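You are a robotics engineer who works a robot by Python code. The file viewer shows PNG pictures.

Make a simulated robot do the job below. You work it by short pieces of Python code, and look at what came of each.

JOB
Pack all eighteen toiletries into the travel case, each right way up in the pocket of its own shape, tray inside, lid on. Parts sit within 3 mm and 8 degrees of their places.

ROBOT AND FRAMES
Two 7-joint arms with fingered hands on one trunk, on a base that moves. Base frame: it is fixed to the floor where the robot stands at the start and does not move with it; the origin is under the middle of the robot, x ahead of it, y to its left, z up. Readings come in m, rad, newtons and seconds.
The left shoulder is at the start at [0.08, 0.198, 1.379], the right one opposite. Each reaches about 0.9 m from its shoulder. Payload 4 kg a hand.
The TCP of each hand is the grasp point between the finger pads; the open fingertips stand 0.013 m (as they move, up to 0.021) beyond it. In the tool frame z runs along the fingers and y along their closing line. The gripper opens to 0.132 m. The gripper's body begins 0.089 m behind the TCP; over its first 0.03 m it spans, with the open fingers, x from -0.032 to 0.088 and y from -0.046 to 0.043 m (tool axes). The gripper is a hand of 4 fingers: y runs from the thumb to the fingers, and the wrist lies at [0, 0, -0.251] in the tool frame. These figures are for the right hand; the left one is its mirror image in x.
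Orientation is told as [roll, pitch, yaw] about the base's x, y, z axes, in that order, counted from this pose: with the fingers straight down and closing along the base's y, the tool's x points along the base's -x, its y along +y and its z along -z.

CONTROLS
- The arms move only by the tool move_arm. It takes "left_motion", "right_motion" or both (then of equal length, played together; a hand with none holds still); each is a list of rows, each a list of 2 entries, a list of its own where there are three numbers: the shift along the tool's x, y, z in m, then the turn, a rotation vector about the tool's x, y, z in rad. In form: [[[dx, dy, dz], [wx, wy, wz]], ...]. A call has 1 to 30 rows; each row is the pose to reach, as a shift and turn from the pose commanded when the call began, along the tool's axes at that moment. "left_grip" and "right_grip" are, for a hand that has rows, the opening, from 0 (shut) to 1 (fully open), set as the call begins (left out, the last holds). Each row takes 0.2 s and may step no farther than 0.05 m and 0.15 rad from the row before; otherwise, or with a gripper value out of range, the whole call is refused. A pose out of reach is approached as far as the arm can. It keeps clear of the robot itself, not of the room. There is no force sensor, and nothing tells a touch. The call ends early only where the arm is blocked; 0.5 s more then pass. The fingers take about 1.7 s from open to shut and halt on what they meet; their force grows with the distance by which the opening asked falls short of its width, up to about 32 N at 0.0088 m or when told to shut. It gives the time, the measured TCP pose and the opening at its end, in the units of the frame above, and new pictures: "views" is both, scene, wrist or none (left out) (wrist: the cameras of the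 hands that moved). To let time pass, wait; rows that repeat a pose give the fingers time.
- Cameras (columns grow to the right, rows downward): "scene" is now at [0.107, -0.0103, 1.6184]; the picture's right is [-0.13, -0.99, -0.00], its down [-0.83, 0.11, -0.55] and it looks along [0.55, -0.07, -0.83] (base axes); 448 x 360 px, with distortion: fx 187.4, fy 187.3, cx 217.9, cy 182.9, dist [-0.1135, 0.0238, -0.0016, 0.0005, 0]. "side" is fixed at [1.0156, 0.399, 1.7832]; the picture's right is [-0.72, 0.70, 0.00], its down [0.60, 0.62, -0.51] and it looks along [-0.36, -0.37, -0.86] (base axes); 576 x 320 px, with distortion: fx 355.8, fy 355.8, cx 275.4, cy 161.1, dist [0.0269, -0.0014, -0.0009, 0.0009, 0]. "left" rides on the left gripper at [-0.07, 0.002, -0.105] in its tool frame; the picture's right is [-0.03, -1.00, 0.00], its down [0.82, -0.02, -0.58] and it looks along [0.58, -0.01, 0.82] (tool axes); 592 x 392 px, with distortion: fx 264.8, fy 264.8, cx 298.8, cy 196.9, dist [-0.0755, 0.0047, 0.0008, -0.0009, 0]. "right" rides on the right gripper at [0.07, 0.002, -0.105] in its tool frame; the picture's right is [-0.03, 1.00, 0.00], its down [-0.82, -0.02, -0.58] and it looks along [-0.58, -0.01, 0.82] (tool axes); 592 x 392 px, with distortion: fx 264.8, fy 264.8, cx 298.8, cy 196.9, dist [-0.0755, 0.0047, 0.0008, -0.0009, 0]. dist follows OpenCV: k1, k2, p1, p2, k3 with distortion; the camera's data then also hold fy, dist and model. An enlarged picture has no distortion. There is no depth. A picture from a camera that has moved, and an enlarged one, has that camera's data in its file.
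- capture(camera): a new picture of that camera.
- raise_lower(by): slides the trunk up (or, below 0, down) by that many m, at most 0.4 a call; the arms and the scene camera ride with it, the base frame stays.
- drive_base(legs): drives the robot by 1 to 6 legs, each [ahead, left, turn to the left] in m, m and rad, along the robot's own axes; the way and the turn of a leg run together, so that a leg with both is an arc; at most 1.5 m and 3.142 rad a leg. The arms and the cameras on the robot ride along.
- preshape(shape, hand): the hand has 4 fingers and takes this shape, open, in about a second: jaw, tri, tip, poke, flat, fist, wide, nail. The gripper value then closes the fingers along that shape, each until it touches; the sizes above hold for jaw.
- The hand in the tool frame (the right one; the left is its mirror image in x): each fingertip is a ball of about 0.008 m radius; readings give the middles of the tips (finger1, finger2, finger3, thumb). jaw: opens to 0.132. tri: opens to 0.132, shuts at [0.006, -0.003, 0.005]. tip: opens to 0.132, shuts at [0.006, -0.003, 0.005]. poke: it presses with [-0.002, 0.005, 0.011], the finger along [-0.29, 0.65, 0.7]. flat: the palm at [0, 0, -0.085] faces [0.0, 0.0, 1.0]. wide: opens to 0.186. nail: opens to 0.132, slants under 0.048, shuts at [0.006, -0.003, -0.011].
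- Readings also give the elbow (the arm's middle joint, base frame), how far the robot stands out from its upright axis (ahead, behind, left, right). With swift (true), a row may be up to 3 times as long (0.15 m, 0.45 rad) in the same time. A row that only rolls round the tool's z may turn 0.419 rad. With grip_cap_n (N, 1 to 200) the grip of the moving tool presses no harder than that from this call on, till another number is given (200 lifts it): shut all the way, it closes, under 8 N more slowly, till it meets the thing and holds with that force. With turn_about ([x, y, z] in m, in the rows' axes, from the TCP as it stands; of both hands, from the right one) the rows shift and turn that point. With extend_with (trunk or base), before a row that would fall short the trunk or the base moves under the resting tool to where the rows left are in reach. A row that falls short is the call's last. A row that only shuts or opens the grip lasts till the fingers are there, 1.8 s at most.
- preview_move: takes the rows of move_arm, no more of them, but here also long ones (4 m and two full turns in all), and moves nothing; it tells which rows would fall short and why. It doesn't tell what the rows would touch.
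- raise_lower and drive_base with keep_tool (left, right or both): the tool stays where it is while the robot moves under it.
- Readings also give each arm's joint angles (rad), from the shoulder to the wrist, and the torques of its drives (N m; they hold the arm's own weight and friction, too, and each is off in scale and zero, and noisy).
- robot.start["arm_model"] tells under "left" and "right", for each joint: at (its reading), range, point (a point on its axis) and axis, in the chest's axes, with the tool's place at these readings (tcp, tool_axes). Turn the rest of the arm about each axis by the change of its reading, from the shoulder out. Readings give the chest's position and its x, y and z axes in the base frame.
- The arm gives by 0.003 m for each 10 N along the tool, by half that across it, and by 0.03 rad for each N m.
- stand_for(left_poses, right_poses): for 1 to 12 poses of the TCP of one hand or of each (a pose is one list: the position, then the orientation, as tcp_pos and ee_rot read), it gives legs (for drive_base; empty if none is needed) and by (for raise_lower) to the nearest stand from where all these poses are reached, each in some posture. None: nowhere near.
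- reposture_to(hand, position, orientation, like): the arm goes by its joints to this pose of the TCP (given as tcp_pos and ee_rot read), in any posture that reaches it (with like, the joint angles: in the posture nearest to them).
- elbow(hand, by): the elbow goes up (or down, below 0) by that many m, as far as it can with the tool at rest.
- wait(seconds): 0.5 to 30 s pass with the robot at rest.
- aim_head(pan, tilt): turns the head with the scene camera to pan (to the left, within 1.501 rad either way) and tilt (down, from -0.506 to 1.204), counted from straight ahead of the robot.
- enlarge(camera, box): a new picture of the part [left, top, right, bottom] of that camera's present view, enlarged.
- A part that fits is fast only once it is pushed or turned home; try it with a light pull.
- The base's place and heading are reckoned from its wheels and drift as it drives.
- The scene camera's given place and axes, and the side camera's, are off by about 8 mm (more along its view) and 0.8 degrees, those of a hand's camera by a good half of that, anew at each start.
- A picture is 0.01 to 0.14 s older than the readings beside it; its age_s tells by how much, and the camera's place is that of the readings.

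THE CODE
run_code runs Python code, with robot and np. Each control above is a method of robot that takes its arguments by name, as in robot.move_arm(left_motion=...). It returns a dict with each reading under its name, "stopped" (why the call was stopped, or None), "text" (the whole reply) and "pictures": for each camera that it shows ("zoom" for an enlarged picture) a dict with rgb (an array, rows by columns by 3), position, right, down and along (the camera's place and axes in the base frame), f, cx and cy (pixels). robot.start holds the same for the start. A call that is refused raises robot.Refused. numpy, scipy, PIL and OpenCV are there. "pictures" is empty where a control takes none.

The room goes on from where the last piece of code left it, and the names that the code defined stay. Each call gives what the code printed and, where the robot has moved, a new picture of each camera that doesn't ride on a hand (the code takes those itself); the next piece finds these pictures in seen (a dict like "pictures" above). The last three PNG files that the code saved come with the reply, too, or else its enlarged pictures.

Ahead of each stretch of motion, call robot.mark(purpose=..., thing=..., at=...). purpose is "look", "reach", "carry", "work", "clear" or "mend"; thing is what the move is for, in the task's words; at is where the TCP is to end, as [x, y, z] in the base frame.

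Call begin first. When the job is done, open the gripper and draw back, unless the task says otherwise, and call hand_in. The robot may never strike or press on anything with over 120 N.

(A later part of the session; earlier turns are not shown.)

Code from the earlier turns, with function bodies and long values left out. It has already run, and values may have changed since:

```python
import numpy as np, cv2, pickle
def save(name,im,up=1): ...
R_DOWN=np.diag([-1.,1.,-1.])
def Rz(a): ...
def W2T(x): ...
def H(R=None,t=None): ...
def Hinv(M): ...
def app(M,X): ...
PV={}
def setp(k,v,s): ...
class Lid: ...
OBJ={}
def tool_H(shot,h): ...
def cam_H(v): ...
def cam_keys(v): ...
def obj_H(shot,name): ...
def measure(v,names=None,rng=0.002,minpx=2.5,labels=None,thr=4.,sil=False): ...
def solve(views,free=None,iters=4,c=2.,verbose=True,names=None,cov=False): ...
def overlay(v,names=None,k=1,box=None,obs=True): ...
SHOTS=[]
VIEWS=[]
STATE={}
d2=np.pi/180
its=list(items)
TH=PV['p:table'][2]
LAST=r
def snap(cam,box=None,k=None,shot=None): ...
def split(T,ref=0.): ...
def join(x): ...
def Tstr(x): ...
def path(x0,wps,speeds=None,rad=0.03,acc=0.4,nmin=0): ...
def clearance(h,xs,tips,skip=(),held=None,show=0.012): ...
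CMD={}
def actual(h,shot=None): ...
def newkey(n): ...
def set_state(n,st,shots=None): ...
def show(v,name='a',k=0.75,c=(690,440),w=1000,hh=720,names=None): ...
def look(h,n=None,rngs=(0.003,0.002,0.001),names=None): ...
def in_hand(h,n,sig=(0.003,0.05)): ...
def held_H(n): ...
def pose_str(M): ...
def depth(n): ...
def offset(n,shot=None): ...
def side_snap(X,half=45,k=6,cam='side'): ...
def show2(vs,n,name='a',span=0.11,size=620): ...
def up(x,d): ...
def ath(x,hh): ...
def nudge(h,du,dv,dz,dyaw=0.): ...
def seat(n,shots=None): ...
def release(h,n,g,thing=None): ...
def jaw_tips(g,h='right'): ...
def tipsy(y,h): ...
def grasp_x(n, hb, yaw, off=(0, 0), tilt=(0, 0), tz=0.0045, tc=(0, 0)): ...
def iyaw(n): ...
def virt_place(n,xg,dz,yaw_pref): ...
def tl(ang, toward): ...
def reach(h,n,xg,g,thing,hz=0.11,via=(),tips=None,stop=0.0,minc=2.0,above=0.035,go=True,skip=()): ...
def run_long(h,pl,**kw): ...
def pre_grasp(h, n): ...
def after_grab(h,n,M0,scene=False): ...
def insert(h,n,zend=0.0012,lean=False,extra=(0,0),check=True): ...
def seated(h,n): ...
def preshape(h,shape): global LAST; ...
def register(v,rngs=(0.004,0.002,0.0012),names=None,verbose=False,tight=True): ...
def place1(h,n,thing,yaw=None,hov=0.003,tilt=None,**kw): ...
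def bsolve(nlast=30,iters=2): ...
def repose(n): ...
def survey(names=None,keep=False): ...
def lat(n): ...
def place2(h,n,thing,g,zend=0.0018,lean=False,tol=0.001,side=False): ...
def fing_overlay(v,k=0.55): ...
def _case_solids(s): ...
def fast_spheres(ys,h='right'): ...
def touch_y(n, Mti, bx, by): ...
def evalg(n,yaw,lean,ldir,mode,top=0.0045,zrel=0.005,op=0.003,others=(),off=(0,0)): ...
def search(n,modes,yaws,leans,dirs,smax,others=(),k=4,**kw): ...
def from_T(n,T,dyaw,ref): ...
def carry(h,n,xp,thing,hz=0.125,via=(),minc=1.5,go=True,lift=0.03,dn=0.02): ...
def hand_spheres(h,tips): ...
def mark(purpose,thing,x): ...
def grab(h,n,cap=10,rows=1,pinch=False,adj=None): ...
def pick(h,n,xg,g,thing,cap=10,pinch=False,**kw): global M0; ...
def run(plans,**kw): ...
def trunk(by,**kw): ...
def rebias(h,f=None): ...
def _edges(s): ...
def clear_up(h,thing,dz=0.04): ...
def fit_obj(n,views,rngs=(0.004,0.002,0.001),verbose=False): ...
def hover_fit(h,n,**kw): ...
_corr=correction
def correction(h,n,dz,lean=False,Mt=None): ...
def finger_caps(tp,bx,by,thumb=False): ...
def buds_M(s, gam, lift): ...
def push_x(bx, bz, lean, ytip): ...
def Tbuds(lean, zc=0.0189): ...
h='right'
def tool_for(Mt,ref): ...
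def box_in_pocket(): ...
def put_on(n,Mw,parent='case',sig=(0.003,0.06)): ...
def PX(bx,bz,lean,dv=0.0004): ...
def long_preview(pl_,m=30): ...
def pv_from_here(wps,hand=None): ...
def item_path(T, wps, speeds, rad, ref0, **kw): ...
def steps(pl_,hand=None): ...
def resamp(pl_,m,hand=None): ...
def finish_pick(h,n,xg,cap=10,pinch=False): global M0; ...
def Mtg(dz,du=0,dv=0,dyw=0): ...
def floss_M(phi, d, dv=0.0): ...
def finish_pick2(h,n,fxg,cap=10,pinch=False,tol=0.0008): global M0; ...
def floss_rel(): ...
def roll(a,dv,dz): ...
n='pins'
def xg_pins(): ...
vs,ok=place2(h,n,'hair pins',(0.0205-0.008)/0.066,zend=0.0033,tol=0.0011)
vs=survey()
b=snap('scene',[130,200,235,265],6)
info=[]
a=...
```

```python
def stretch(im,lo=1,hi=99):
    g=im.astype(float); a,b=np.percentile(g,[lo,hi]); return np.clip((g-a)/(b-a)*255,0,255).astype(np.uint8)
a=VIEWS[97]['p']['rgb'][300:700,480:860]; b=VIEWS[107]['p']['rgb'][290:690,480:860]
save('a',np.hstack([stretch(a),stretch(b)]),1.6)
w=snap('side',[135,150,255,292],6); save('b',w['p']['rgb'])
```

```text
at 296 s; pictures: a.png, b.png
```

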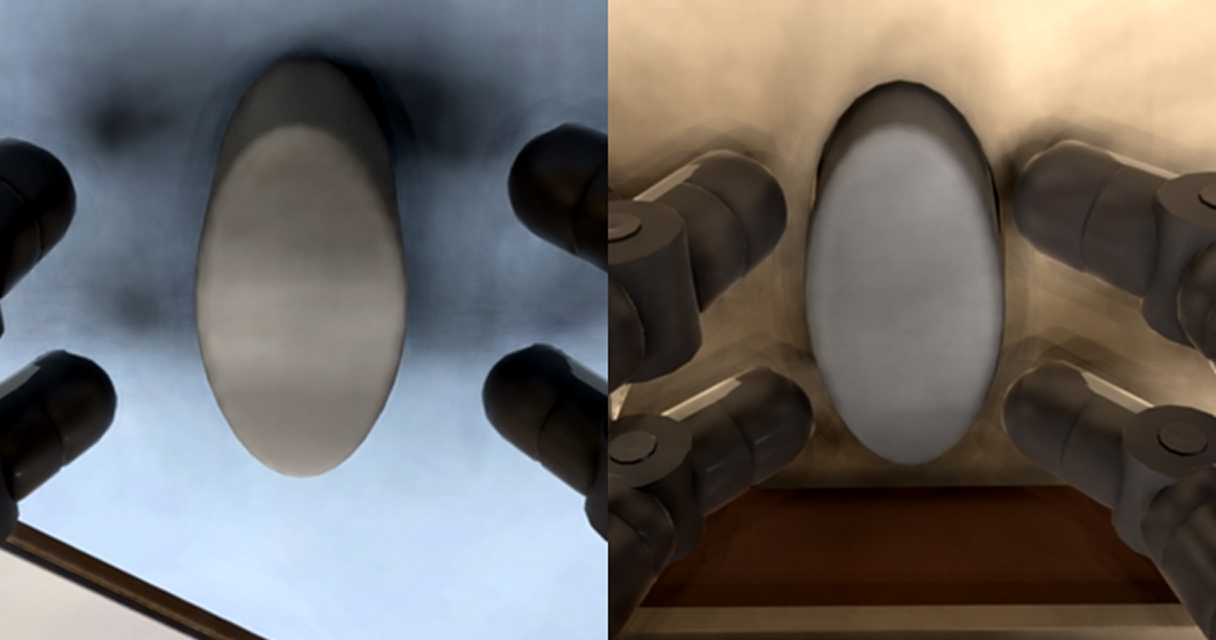

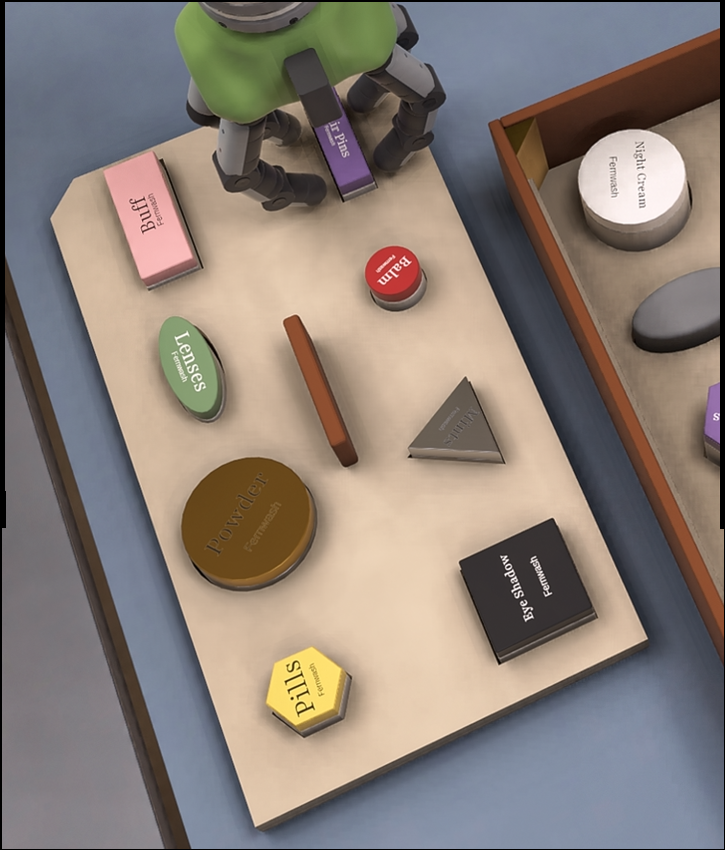

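```python
def crops(nm,cams=('side',),states=('table','hand'),span=0.09,size=480,mx=8):
    out=[]
    for i,w in enumerate(VIEWS):
        if w['cam'] not in cams: continue
        try: st=w['shot']['state'][nm][0]; M=obj_H(w['shot'],nm)
        except Exception as e: continue
        if st not in states: continue
        Mc=cam_H(w); X=app(M,[0,0,PV['s:'+nm][2]/2]); q=app(Hinv(Mc),X); p=w['p']
        if q[2]<0.03: continue
        uv=q[:2]/q[2]*p['f']+[p['cx'],p['cy']]; r_=span/2/q[2]*p['f']
        if r_>40 and r_*0.7<uv[0]<p['rgb'].shape[1]-r_*0.7 and r_*0.7<uv[1]<p['rgb'].shape[0]-r_*0.7:
            k=size/(2*r_); A=np.array([[k,0,size/2-k*uv[0]],[0,k,size/2-k*uv[1]]]); out.append((i,st,round(r_),cv2.warpAffine(p['rgb'],A,(size,size),flags=cv2.INTER_CUBIC)))
    return out
cp=crops('pumice',('side','scene','right','left')); cs=crops('soap',('side','scene','right','left'))
print([c[:3]+(VIEWS[c[0]]['cam'],) for c in cp]); print([c[:3]+(VIEWS[c[0]]['cam'],) for c in cs])
```

```text
[(0, 'table', 77, 'side'), (1, 'table', 47, 'scene'), (2, 'table', 64, 'right'), (4, 'table', 63, 'right'), (5, 'table', 45, 'scene'), (6, 'table', 64, 'side'), (42, 'table', 66, 'right'), (78, 'table', 77, 'side'), (79, 'table', 57, 'scene'), (81, 'table', 77, 'side'), (85, 'table', 77, 'side'), (86, 'table', 57, 'scene'), (89, 'table', 77, 'side'), (97, 'table', 186, 'right'), (98, 'hand', 184, 'right'), (99, 'hand', 77, 'side'), (100, 'hand', 183, 'right'), (101, 'hand', 95, 'side'), (102, 'hand', 183, 'right'), (103, 'hand', 96, 'side'), (104, 'hand', 183, 'right'), (105, 'hand', 95, 'side'), (106, 'hand', 183, 'right')]
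[(0, 'table', 86, 'side'), (1, 'table', 51, 'scene'), (2, 'table', 72, 'right'), (3, 'table', 88, 'left'), (4, 'table', 85, 'right'), (5, 'table', 53, 'scene'), (6, 'table', 72, 'side'), (10, 'table', 72, 'side'), (11, 'table', 53, 'scene'), (27, 'table', 108, 'left'), (30, 'table', 114, 'left'), (31, 'table', 114, 'left'), (40, 'table', 114, 'left'), (41, 'table', 43, 'scene'), (42, 'table', 90, 'right'), (43, 'table', 114, 'left'), (45, 'table', 118, 'left'), (46, 'table', 123, 'left'), (47, 'table', 123, 'left'), (52, 'table', 93, 'left'), (66, 'table', 72, 'side'), (67, 'table', 54, 'scene'), (84, 'table', 67, 'scene'), (117, 'table', 152, 'right'), (118, 'table', 152, 'right'), (119, 'table', 86, 'side'), (120, 'table', 91, 'right'), (122, 'table', 93, 'right'), (123, 'table', 94, 'right'), (130, 'table', 72, 'side'), (131, 'table', 50, 'scene'), (153, 'table', 57, 'side'), (165, 'table', 55, 'right'), (166, 'table', 55, 'right'), (168, 'table', 57, 'side'), (169, 'table', 55, 'right'), (171, 'table', 57, 'right'), (172, 'table', 58, 'right'), (173, 'table', 55, 'right'), (175, 'table', 51, 'right'), (176, 'table', 182, 'right'), (177, 'hand', 185, 'right'), (178, 'hand', 86, 'side'), (179, 'hand', 68, 'side'), (180, 'hand', 186, 'right'), (181, 'hand', 102, 'side'), (182, 'hand', 186, 'right'), (183, 'hand', 185, 'right')]
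at 296 s; pictures: none, as the robot has not moved
```

```python
dp={c[0]:c[3] for c in cp}; ds={c[0]:c[3] for c in cs}
save('a',np.vstack([np.hstack([stretch(dp[i],0.2,99.8) for i in(0,101,98)]),np.hstack([stretch(ds[i],0.2,99.8) for i in(0,119,176)])]))
save('b',np.vstack([np.hstack([stretch(dp[i],0.2,99.8) for i in(2,42,100)]),np.hstack([stretch(ds[i],0.2,99.8) for i in(46,117,180)])]))
```

```text
at 296 s; pictures: a.png, b.png
```

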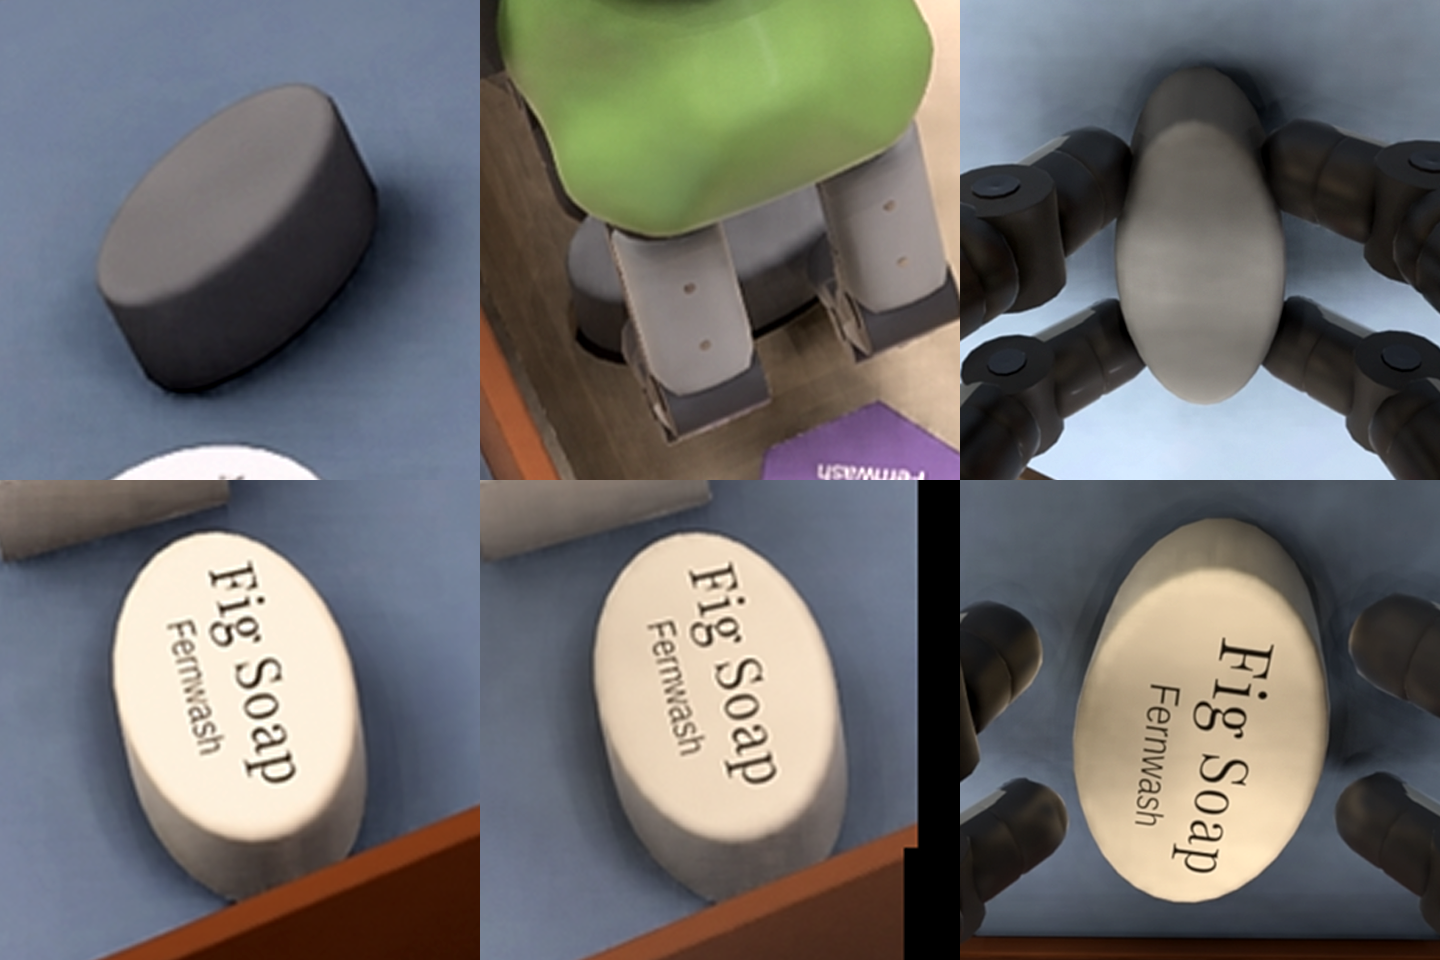

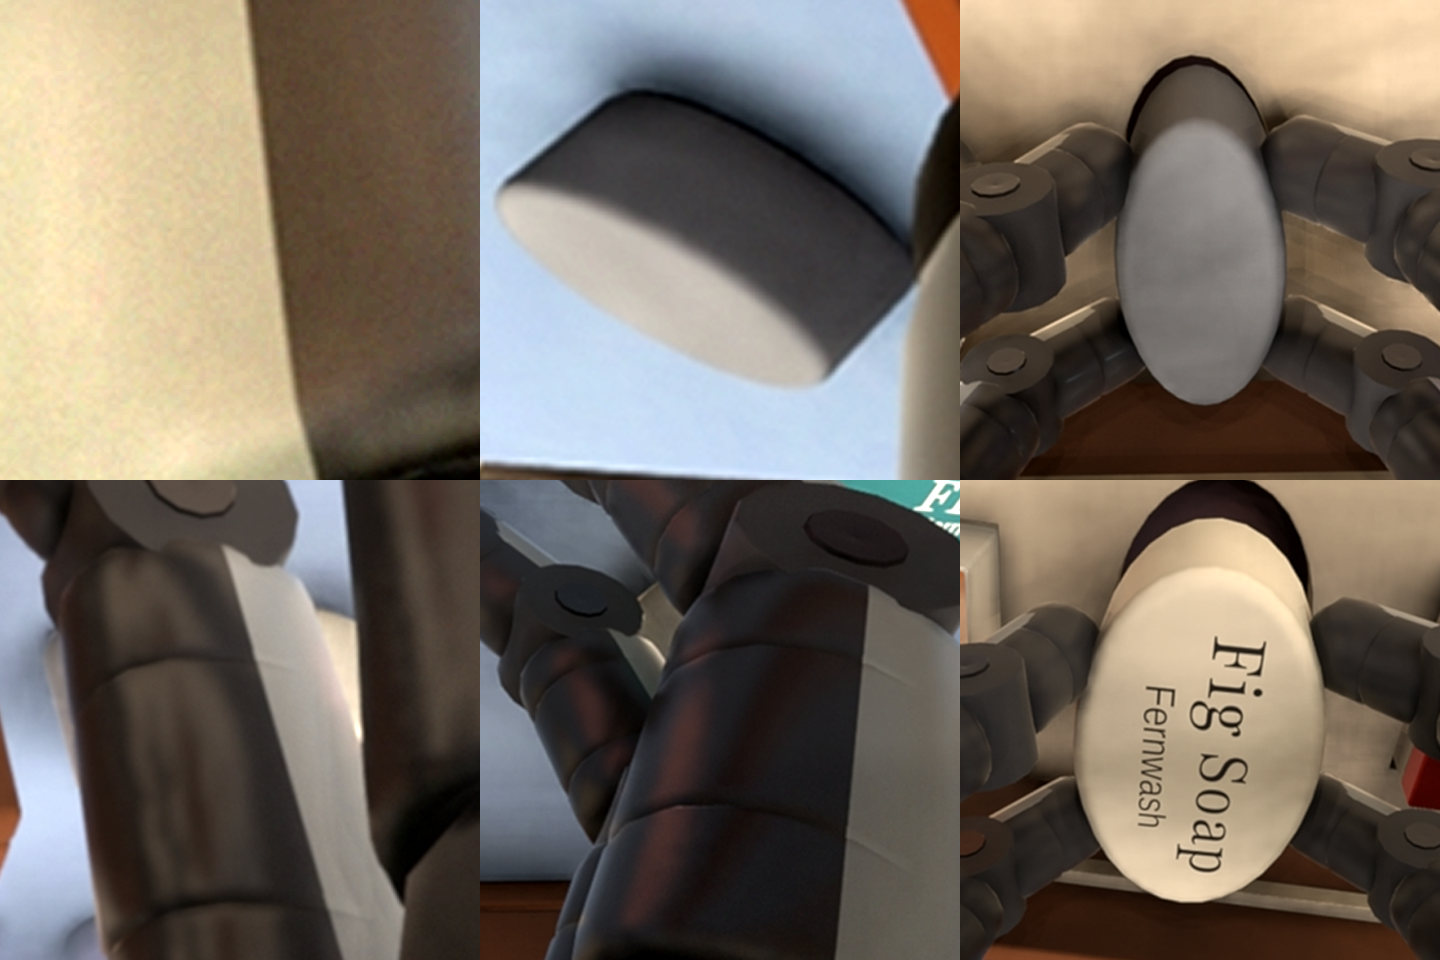

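```python
for k in PV:
    if k.startswith(('case','tray','lid','s:case','s:tray','s:lid','d:')) or k in('case','tray','lid'): print(k,(np.array(PV[k])*1000).round(2))
print([k for k in PV if not k.startswith(('p:','n','k:','s:'))][:60])
print(STATE['tray'],STATE['case'],STATE['lid'])
for o in('tray','case','lid'):
    M=obj_H(SHOTS[-1],o); print(o,W2T(M[:3,3]).round(4),round(np.degrees(np.arctan2(M[1,0],M[0,0])-TH),2))
    for j,(A,b) in enumerate(OBJ[o].solids()):
        if len(A)==6:
            print('  ',j,np.round([[a_.round(2).tolist(),round(b_*1000,1)][1] for a_,b_ in zip(A,b)],1),[a_.round(0).astype(int).tolist() for a_ in A] if j==0 else '')
        else: print('  ',j,len(A))
    print([e[0] for e in OBJ[o].edges()][:60])
```

```text
s:case [195.68 351.63  75.37   5.92  19.32]
s:tray [182.09 338.04  12.49]
s:lid [203.53 359.3   37.22   9.74]
['zt', 'cap', 'm:side', 'm:scene', 'm:right', 'm:left', 'stand0', 'stand1', 'tmp', 'stand2']
('table', 'p:tray58') ('table', 'p:case') ('table', 'p:lid')
tray [0.4297 0.1696 0.    ] 0.35
   0 [ 34.5   3.7  34.5   3.7  41.  -12. ] [[0, 1, 0], [-1, 0, 0], [0, -1, 0], [1, 0, 0], [0, 0, 1], [0, 0, -1]]
   1 [169.   91.  169.   91.   11.5   0. ] 
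['k:pills', 'k:powder', 'k:lenses', 'k:buff', 'k:shadow', 'k:mints', 'k:balm', 'k:pins', 'top']
case [0.2139 0.2733 0.    ] 0.09
   0 [175.8  97.8 175.8 -91.9  75.4   0. ] [[0, 1, 0], [-1, 0, 0], [0, -1, 0], [1, 0, 0], [0, 0, 1], [0, 0, -1]]
   1 [175.8 -91.9 175.8  97.8  75.4   0. ] 
   2 [-169.9   97.8  175.8   97.8   75.4    0. ] 
   3 [ 175.8   97.8 -169.9   97.8   75.4    0. ] 
   4 [151.   97.8 151.  -86.9  56.  -47. ] 
   5 [151.  -86.9 151.   97.8  56.  -47. ] 
   6 5
   7 [175.8  97.8 175.8  97.8  19.3   0. ] 
['k:buds', 'k:eyecream', 'k:salts', 'k:pumice', 'k:night', 'k:neroli', 'k:soap', 'k:plasters', 'k:wax', 'k:floss', 'top', 'topi', 'bot']
lid [ 0.2161 -0.2001  0.    ] 89.67
   0 [179.7 101.8 179.7 -92.   37.2   0. ] [[0, 1, 0], [-1, 0, 0], [0, -1, 0], [1, 0, 0], [0, 0, 1], [0, 0, -1]]
   1 [179.7 -92.  179.7 101.8  37.2   0. ] 
   2 [-169.9  101.8  179.7  101.8   37.2    0. ] 
   3 [ 179.7  101.8 -169.9  101.8   37.2    0. ] 
   4 [179.7  12.  179.7  12.   37.2 -33.2] 
   5 [ 65.    7.   65.    7.   82.2 -37.2] 
['top', 'topi', 'bot']
at 296 s; pictures: none, as the robot has not moved
```

```python
n='tray'
def xg_tray(hb=0.032,dv=0.003):
    M=obj_H(SHOTS[-1],'tray'); return split(M@H(Rz(90*d2)@R_DOWN,[0,dv,hb+0.005]),TH+90*d2)
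for hb in(0.030,0.032,0.034):
    for y in(0.0165,0.02):
        xg=xg_tray(hb); print(hb,y,{k[5:]:w[0] for k,w in clearance(h,[up(xg,z) for z in np.linspace(0,0.04,9)],tipsy(y,h),show=0.014).items()})
xg=xg_tray(); print(Tstr(xg))
x0=CMD[h].copy(); pl=path(x0,[ath(x0,0.068),ath(xg,0.068),xg],[0.025,0.04,0.014],[0.015,0.012]); print(len(pl),clearance(h,pl,np.array(LAST[h+'_fingertips']),show=0.014))
Mc=obj_H(SHOTS[-1],'case'); Tt=Hinv(obj_H(SHOTS[-1],'tray'))@join(xg)
xp=split(Mc@H(None,[0,0,0.056])@Tt,TH+90*d2); print(Tstr(xp))
pl2=path(xg,[up(xg,0.09),up(xp,0.034),xp],0.03,0.01)
print(long_preview(np.vstack([pl,pl2])).split('\n')[0])
```

```text
0.03 0.0165 {'powder': 4.3, 'tray0': 4.8, 'tray1': 10.5}
0.03 0.02 {'powder': 1.9, 'mints': 13.7, 'tray0': 8.3, 'tray1': 10.5}
0.032 0.0165 {'powder': 5.5, 'tray0': 4.8, 'tray1': 12.5}
0.032 0.02 {'powder': 3.2, 'tray0': 8.3, 'tray1': 12.5}
0.034 0.0165 {'powder': 6.8, 'tray0': 4.8}
0.034 0.02 {'powder': 4.6, 'tray0': 8.3}
[ 0.4296  0.1726  0.037  90.35    0.      0.    ]
8 {'hand:pins': (4.2, 0), 'hand:powder': (1.8, 7), 'hand:tray0': (8.1, 6), 'hand:tray1': (11.3, 7)}
[ 0.2139  0.2763  0.093  90.09    0.      0.    ]
every row is in reach
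at 296 s; pictures: scene, side
```

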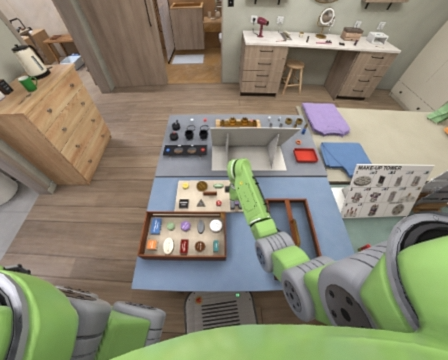

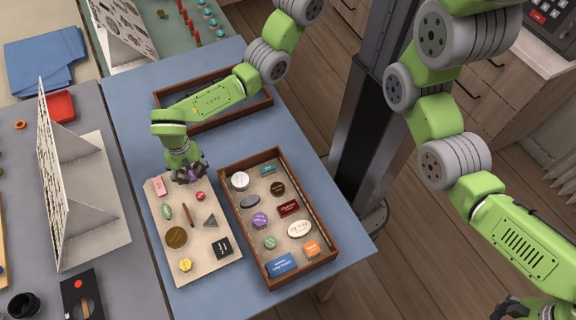

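```python
clear_up(h,'hair pins',0.03)
rebias(h,0.35); xg=xg_tray(0.032); x0=CMD[h].copy()
pl=path(x0,[ath(x0,0.07),ath(xg,0.07),xg],[0.025,0.04,0.013],[0.009,0.012]); c=clearance(h,pl,tipsy(0.0175,h),show=0.014); print(len(pl),c)
mark('reach','tray',xg); run({h:pl},grip={h:(0.0175-0.008)/0.066})
v=look(h); print(((actual(h)-xg)*1000).round(1))
print('balls in tray',(app(Hinv(obj_H(SHOTS[-1],'tray'))@tool_H(SHOTS[-1],h),np.array(LAST['right_fingertips']))*1000).round(1).tolist())
show(v)
```

```text
right n=3 t=297.3 at [ 0.3799  0.0458  0.0601 90.91   -0.7     0.29  ] read-cmd [-0.3  0.1 -0.7  5.3 -0.9  0. ] w 0.0246 chest 1.3974
rebias [ 0.1  0.3 -0.6  0.6  1.1  1.6] rms 0.37
8 {'hand:powder': (4.8, 7), 'hand:tray0': (5.8, 6), 'hand:tray1': (12.5, 7)}
right n=8 t=299.4 at [ 0.4296  0.1726  0.037  90.35    0.      0.    ] read-cmd [ 0.2 -0.7  0.1 -4.9 -2.2 -0.3] w 0.0182 chest 1.3924
nz [ 0.1  0.8  0.2  0.2 -0.6  1.1] act-cmd [-0.5 -0.5 -0.1 -6.  -1.7 -0.7]
[-0.5 -0.5 -0.1 -6.  -1.7 -0.7]
balls in tray [[-17.6, -15.6, 32.0], [-17.4, 20.9, 31.8], [16.4, 20.2, 32.3], [16.9, -17.4, 31.9]]
at 299 s; pictures: scene, side, a.png
```

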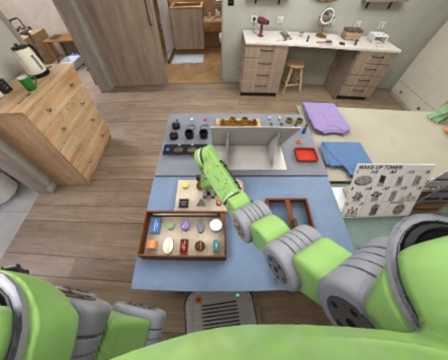

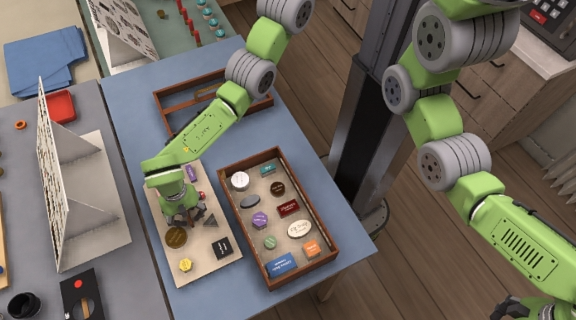

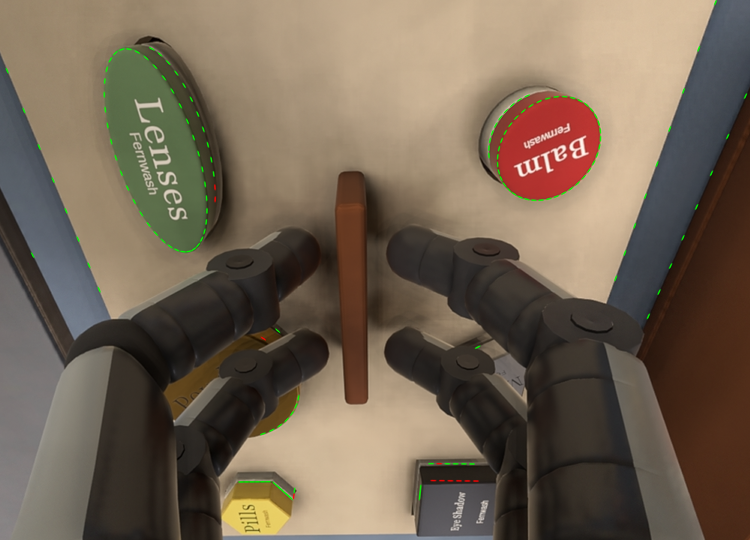

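```python
r=run({h:[CMD[h]]},grip={h:0.},cap=200,check=False); print((np.array(r['right_fingertips'])*1000).round(1).tolist(),r['right_joint torques'])
tq0=np.array(r['right_joint torques'])
TI=[m for m in its if STATE[m][0]=='on' and STATE[m][3]=='tray']; CI=[m for m in its if m not in TI]; print(TI)
v=look(h,names=['case','lid','table','tray']+its)
M0=obj_H(SHOTS[-1],'tray'); in_hand(h,'tray')
def fit_held(o,extra=(),boxes=None,rngs=(0.004,0.002,0.001),scene=True,sig=(0.003,0.03),static=None):
    M=held_H(o); k=newkey(o); setp(k,np.zeros(6),[sig[0]]*3+[sig[1]]*3); set_state(o,('hand',k,M,h))
    v=snap(h); vs=[v,snap('side',boxes or [135,125,350,300],5)]
    if scene: vs.append(snap('scene',[110,150,290,280],4.5))
    st=static or (['case','lid','table']+CI)
    register(v,(0.003,0.002,0.001),names=st)
    if scene: register(vs[2],(0.003,0.0015),names=st)
    nzk=[q for w in vs for q in cam_keys(w) if not q.startswith(('m:','stand'))]
    for rng in rngs:
        for w in vs: measure(w,[o]+list(extra)+st,rng=rng)
        sd=solve(vs,free=lambda q:q==k or q in nzk,names=[o]+list(extra)+st,verbose=False,iters=2,cov=True)
    print('free',nzk,'sd',(sd[k]*1000).round(2) if sd is not None and k in sd else None,'n',[len(w['obs'].get(o,{'idx':[]})['idx']) for w in vs])
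    print('in-hand change',pose_str(Hinv(M)@held_H(o)),'act-cmd',((actual(h)-CMD[h])*1000).round(1))
    return vs
vs=fit_held('tray',TI); print('moved by grip',pose_str(Hinv(M0)@obj_H(SHOTS[-1],'tray')))
save('a',overlay(vs[1],None,1))
```

```text
right n=1 t=301.1 at [ 0.4296  0.1726  0.037  90.35    0.      0.    ] read-cmd [ 0.  -1.  -0.3 -4.9 -3.8  1.2] w 0.0037 chest 1.3923
[[17.7, 8.2, 4.5], [-17.5, 7.2, 5.0], [-18.4, -9.2, 3.3], [18.5, -8.6, 4.9]] [-1.4, 17.3, 13.48, 7.7, -0.15, -0.12, -0.11]
['lenses', 'balm', 'pills', 'pins', 'buff', 'powder', 'shadow', 'mints']
nz [-0.1  0.5  0.8 -4.  -3.3 -5.7] act-cmd [-0.4 -0.8 -1.1  0.8  0.6  4.1]
free ['n:r135', 'n:c135'] sd [0.04 0.06 0.07 0.94 1.17 0.68] n [21, 71, 21]
in-hand change [ 0.01 -0.01  0.09] mm, rot [ 0.03 -0.02 -0.04] deg act-cmd [-0.7 -0.8 -0.5 -5.1 -2.8  0.3]
moved by grip [-0.1  -0.14  0.65] mm, rot [-0.09 -0.29 -0.38] deg
at 301 s; pictures: scene, side, a.png
```

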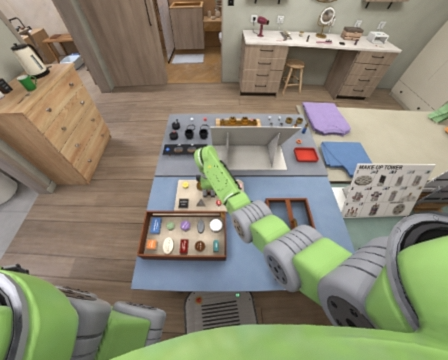

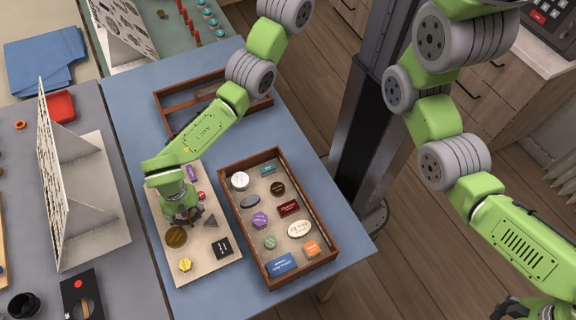

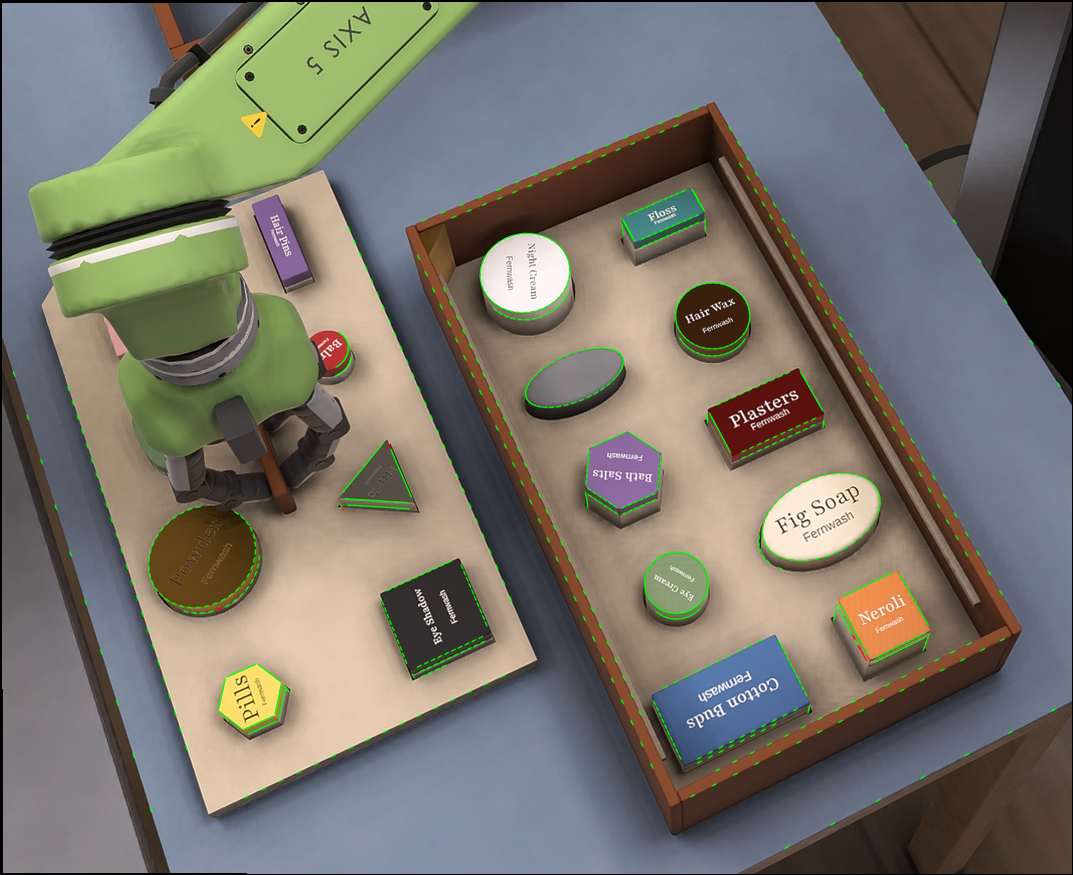

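```python
x0=CMD[h].copy(); Mc=obj_H(SHOTS[-1],'case')
mark('carry','tray',xp)
pl=np.array([up(x0,z) for z in(0.004,0.013,0.028,0.046,0.064,0.079,0.088,0.092)])
r=run({h:pl}); print(np.array(r['right_joint torques'])-tq0, (np.array(r['right_fingertips'])*1000).round(1).tolist())
vs=fit_held('tray',TI,boxes=[115,125,350,310],rngs=(0.008,0.004,0.002,0.001))
def rel(o,z=0):
    D=Hinv(obj_H(SHOTS[-1],'case'))@obj_H(SHOTS[-1],o); a,b=PV['s:'+o][:2]/2
    C=app(D,np.array([[a,b,z],[a,-b,z],[-a,b,z],[-a,-b,z]])); print(o,'in case:',pose_str(D),' corners',(C*1000).round(1).tolist()); return D,C
rel('tray'); save('a',overlay(vs[1],None,1))
```

```text
right n=8 t=303.2 at [ 0.4296  0.1726  0.129  90.35    0.      0.    ] read-cmd [ 0.6 -0.6  1.1 -4.9 -2.9  0.9] w 0.0038 chest 1.3919
[ 0.12  0.6   0.24 -0.71  0.12 -0.11 -0.03] [[17.7, 8.2, 4.5], [-17.5, 7.2, 5.0], [-18.4, -9.2, 3.3], [18.8, -7.9, 4.2]]
free ['n:r136', 'n:c136'] sd [0.04 0.05 0.06 0.83 1.03 0.42] n [21, 73, 38]
in-hand change [ 0.23 -0.15 -0.02] mm, rot [-0.21 -0.38 -0.14] deg act-cmd [-0.   0.2  1.1 -6.1 -4.1 -1.5]
tray in case: [ 216.12 -103.19   94.28] mm, rot [-0.34 -0.78 -0.32] deg  corners [[308.1, 65.3, 94.5], [306.2, -272.7, 96.5], [126.0, 66.3, 92.0], [124.1, -271.7, 94.0]]
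at 303 s; pictures: scene, side, a.png
```

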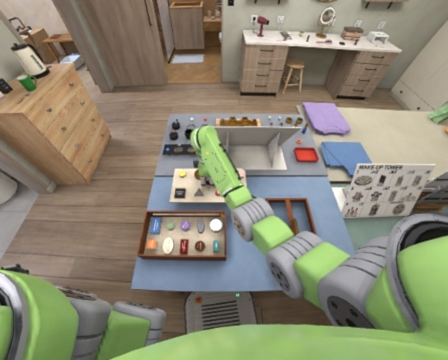

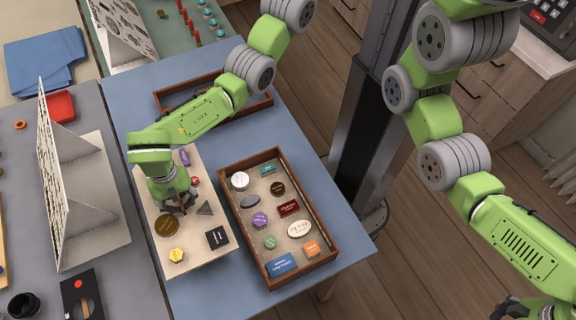

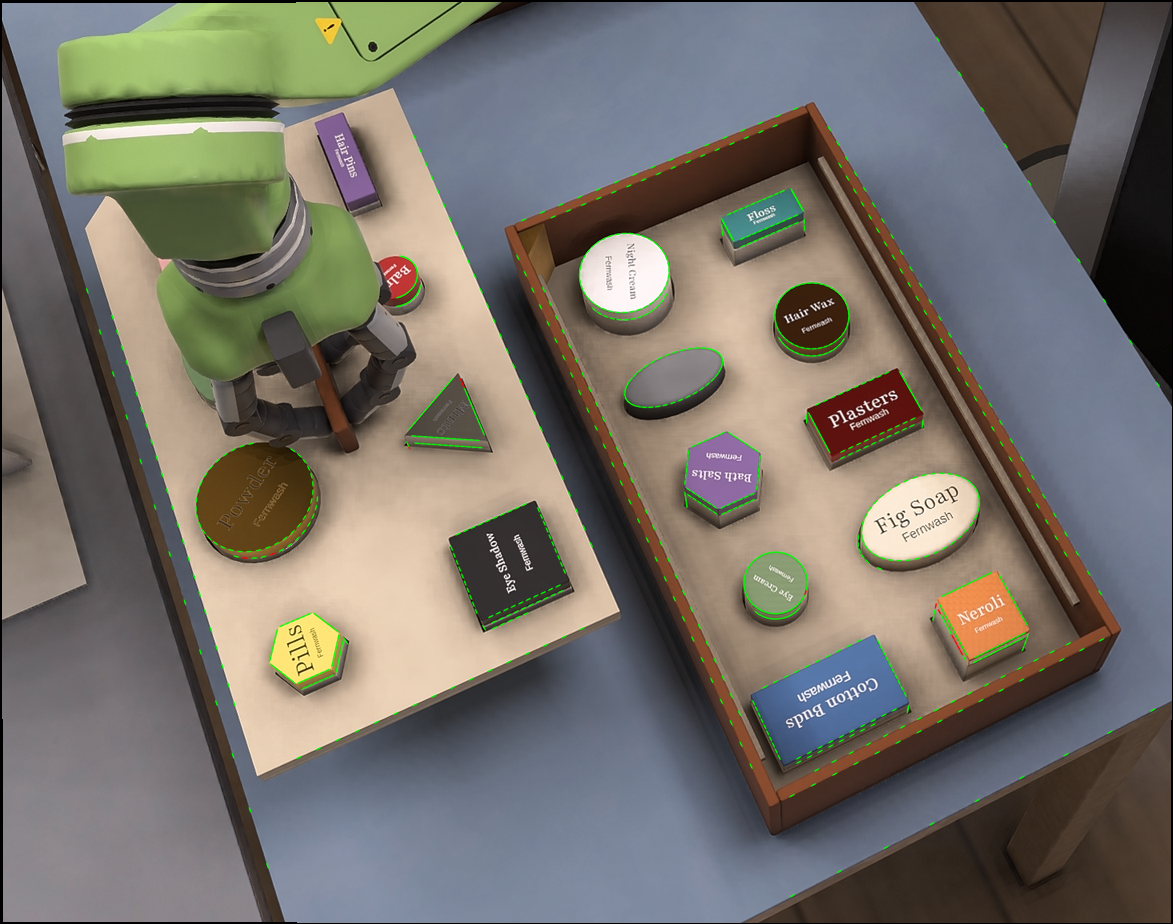

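```python
Mc=obj_H(SHOTS[-1],'case')
xc=_corr(h,'tray',0,True,Mc@H(None,[0,0,0.0808])); print(Tstr(xc))
x0=CMD[h].copy(); xa=xc.copy(); xa[2]=x0[2]-0.002
pl=path(x0,[xa,xc],[0.03,0.007],rad=0.008,acc=0.3); print(len(pl),steps(pl)[1])
run({h:pl})
vs=fit_held('tray',TI,boxes=[195,115,365,305],rngs=(0.004,0.002,0.001),static=['case','lid','table'])
D,C=rel('tray'); print('inner half',(PV['s:case'][:2]/2-PV['s:case'][3])*1000)
save('a',overlay(vs[1],['case','tray']+TI,1)); save('b',overlay(vs[0],['case','tray']+TI,0.8)); save('c',overlay(vs[2],['case','tray']+TI,1.3))
```

```text
[ 0.2138  0.2752  0.1155 90.67    0.57    0.64  ]
11 [0.007 0.019 0.029 0.029 0.029 0.029 0.029 0.029 0.027 0.013 0.005]
right n=11 t=306.6 at [ 0.2138  0.2752  0.1155 90.67    0.57    0.64  ] read-cmd [-0.1 -0.5 -0.3 -4.5 -2.8  1.3] w 0.0038 chest 1.3930
free ['n:r137', 'n:c137'] sd [0.04 0.06 0.07 0.96 1.16 0.66] n [21, 63, 36]
in-hand change [0.11 0.13 0.05] mm, rot [ 0.12 -0.15 -0.17] deg act-cmd [ 0.3 -0.1  0.6 -4.  -0.2  1.4]
tray in case: [ 0.41  0.   80.28] mm, rot [ 0.28  0.08 -0.05] deg  corners [[91.6, 168.9, 81.0], [91.3, -169.1, 79.3], [-90.5, 169.1, 81.2], [-90.8, -168.9, 79.6]]
inner half [ 91.91818323 169.8955342 ]
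at 307 s; pictures: scene, side, a.png, b.png, c.png
```

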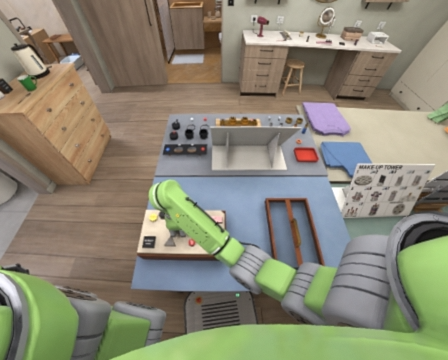

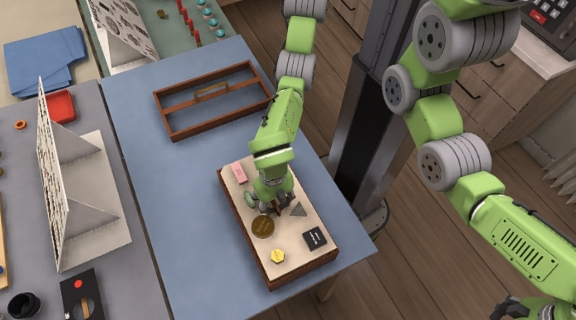

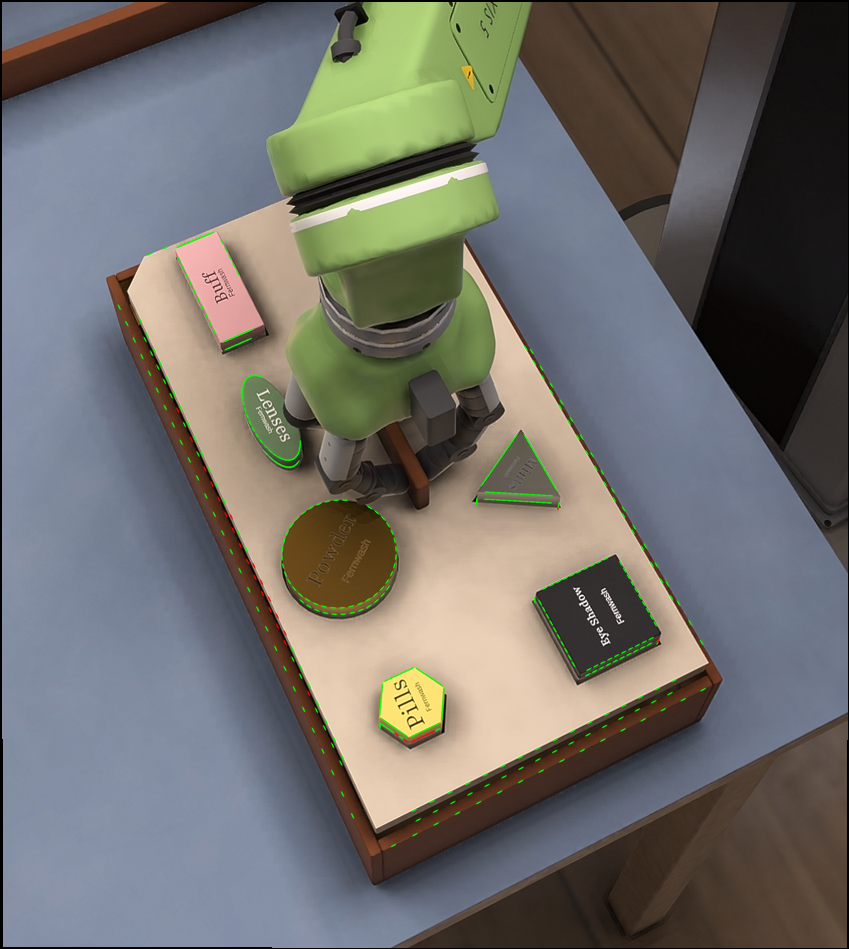

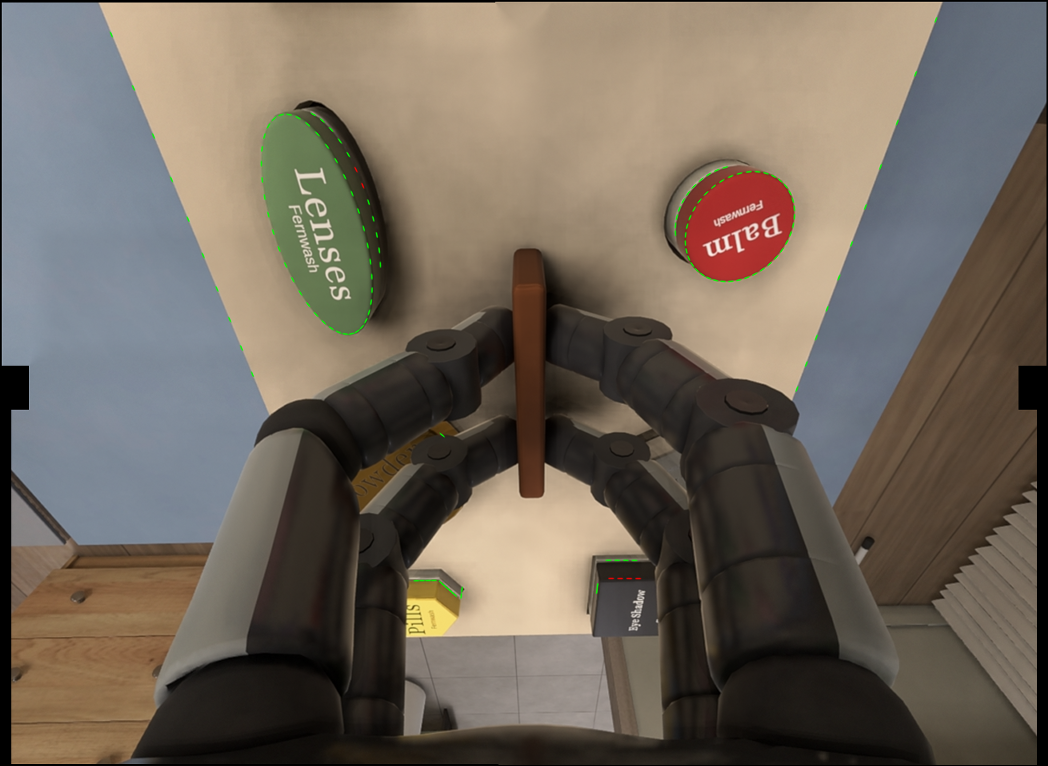

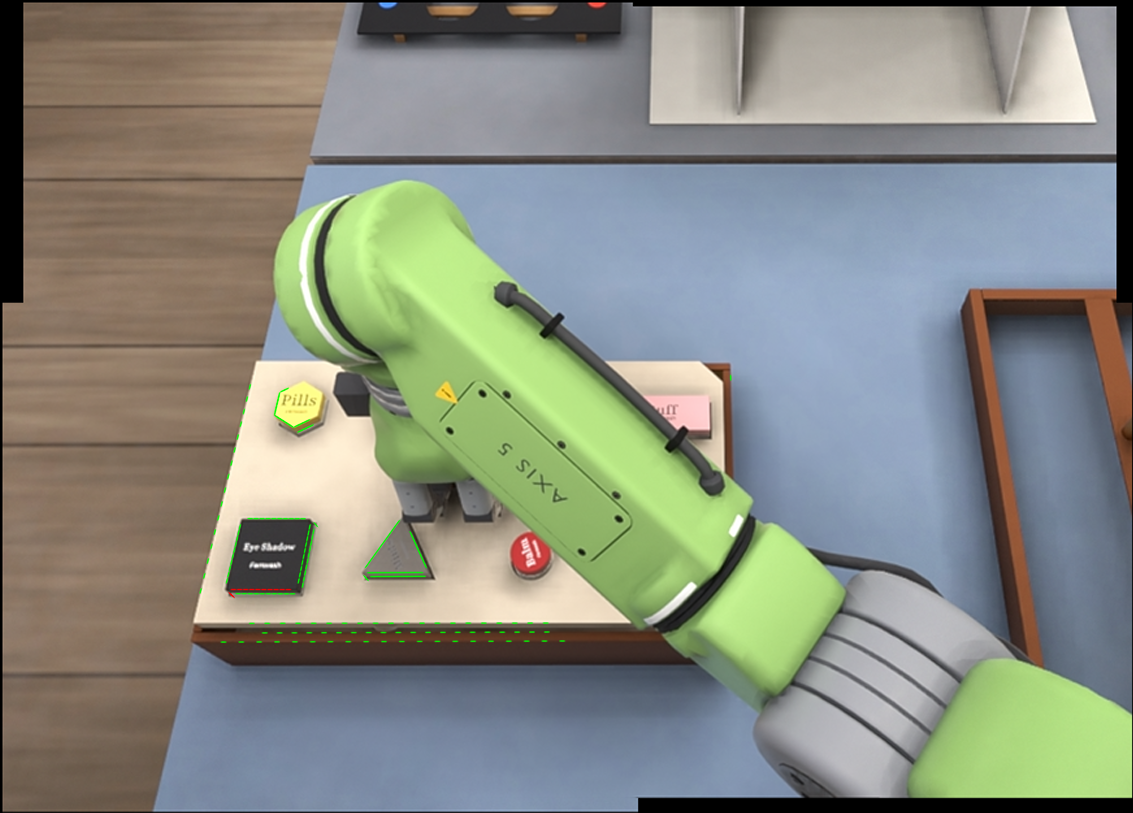

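```python
xc=correction(h,'tray',0,Mt=Mc@H(None,[0,0,0.0712])); print(((xc-CMD[h])*1000).round(2))
xc=_corr(h,'tray',0,False,Mc@H(None,[0,0,0.0712])); print(((xc-CMD[h])*1000).round(2))
run({h:np.array([CMD[h]+(xc-CMD[h])*np.array([a,a,b,a,a,a]) for a,b in[(1,0.2),(1,0.45),(1,0.72),(1,1)]])})
vs=fit_held('tray',TI,boxes=[195,115,365,305],rngs=(0.003,0.002,0.001),static=['case','lid','table'])
D,C=rel('tray'); save('a',overlay(vs[1],['case','tray']+TI,1))
```

```text
[-0.19  0.06 -9.08  0.84  0.    0.  ]
[-0.39  0.13 -9.08  0.84  0.    0.  ]
right n=4 t=307.7 at [ 0.2134  0.2752  0.1065 90.72    0.57    0.64  ] read-cmd [ 1.1  0.4  0.9 -4.3 -3.4 -0.6] w 0.0038 chest 1.3930
free ['n:r138', 'n:c138'] sd [0.04 0.06 0.06 0.89 1.14 0.64] n [21, 62, 36]
in-hand change [ 0.   -0.02 -0.11] mm, rot [-0.06  0.01 -0.  ] deg act-cmd [ 0.5  0.4  1.4 -4.1 -2.3  0.9]
tray in case: [ 0.06  0.44 71.92] mm, rot [ 0.12  0.02 -0.01] deg  corners [[91.1, 169.5, 72.2], [91.1, -168.6, 71.6], [-91.0, 169.5, 72.3], [-91.0, -168.6, 71.6]]
at 308 s; pictures: scene, side, a.png
```

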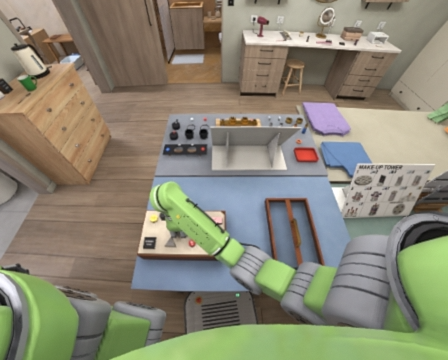

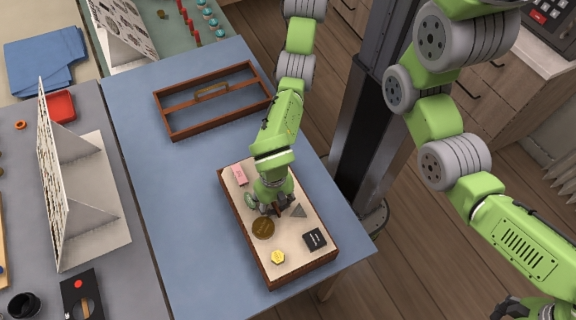

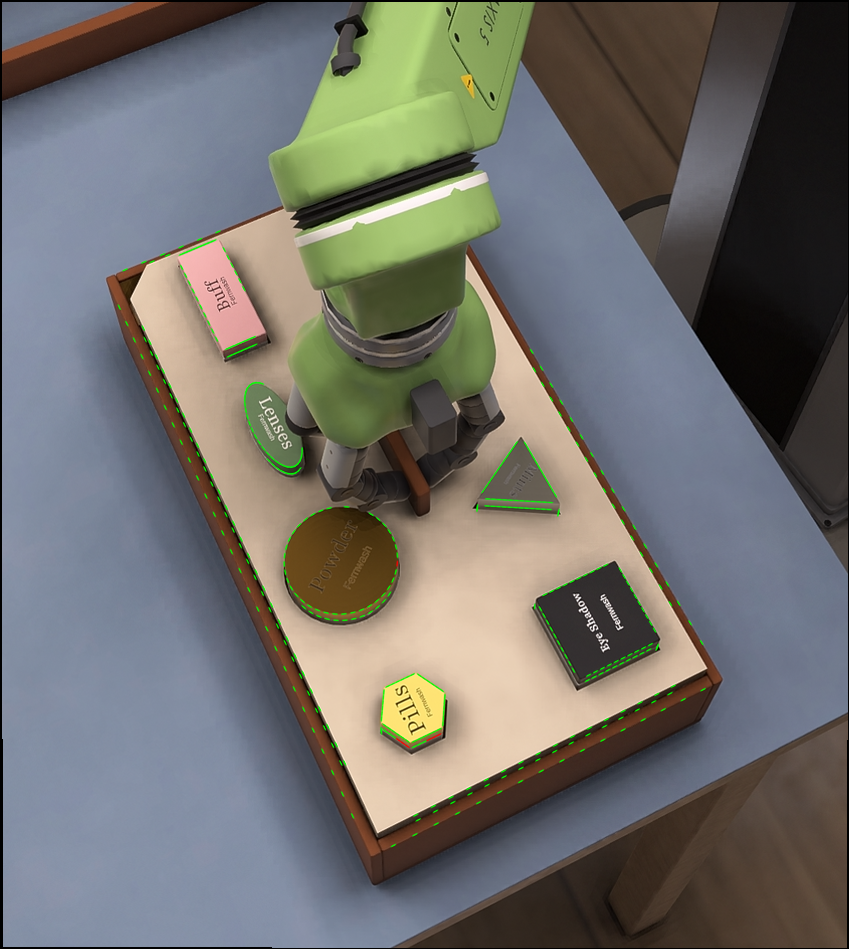

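```python
xc=_corr(h,'tray',0,False,Mc@H(None,[0,0,0.0553])); print(((xc-CMD[h])*1000).round(2))
run({h:np.array([CMD[h]+(xc-CMD[h])*np.array([a,a,b,a,a,a]) for a,b in[(0.6,0.18),(1,0.45),(1,0.72),(1,0.9),(1,1)]])})
vs=fit_held('tray',TI,boxes=[195,115,365,305],rngs=(0.003,0.002,0.001),static=['case','lid','table'])
D,C=rel('tray'); save('a',overlay(vs[1],['case','tray']+TI,1)); print(LAST['right_joint torques'])
```

```text
[ -0.2   -0.4  -16.62   0.11   0.    -0.  ]
right n=5 t=308.9 at [ 0.2134  0.2748  0.0898 90.72    0.57    0.64  ] read-cmd [ 0.8  0.8  2.6 -4.4 -3.4 -0.6] w 0.0038 chest 1.3931
free ['n:r139', 'n:c139'] sd [0.05 0.06 0.08 0.94 1.92 0.66] n [0, 0, 0]
in-hand change [-0.09 -0.21  0.39] mm, rot [-0.27  0.23  0.  ] deg act-cmd [-0.  -0.   1.8 -4.5 -1.  -0.8]
tray in case: [-0.43 -0.71 56.06] mm, rot [-0.05  0.18 -0.02] deg  corners [[90.7, 168.3, 55.6], [90.6, -169.8, 55.9], [-91.4, 168.3, 56.2], [-91.5, -169.7, 56.5]]
[-0.84, 10.18, 10.52, 5.98, -0.06, -0.23, -0.1]
at 309 s; pictures: scene, side, a.png
```

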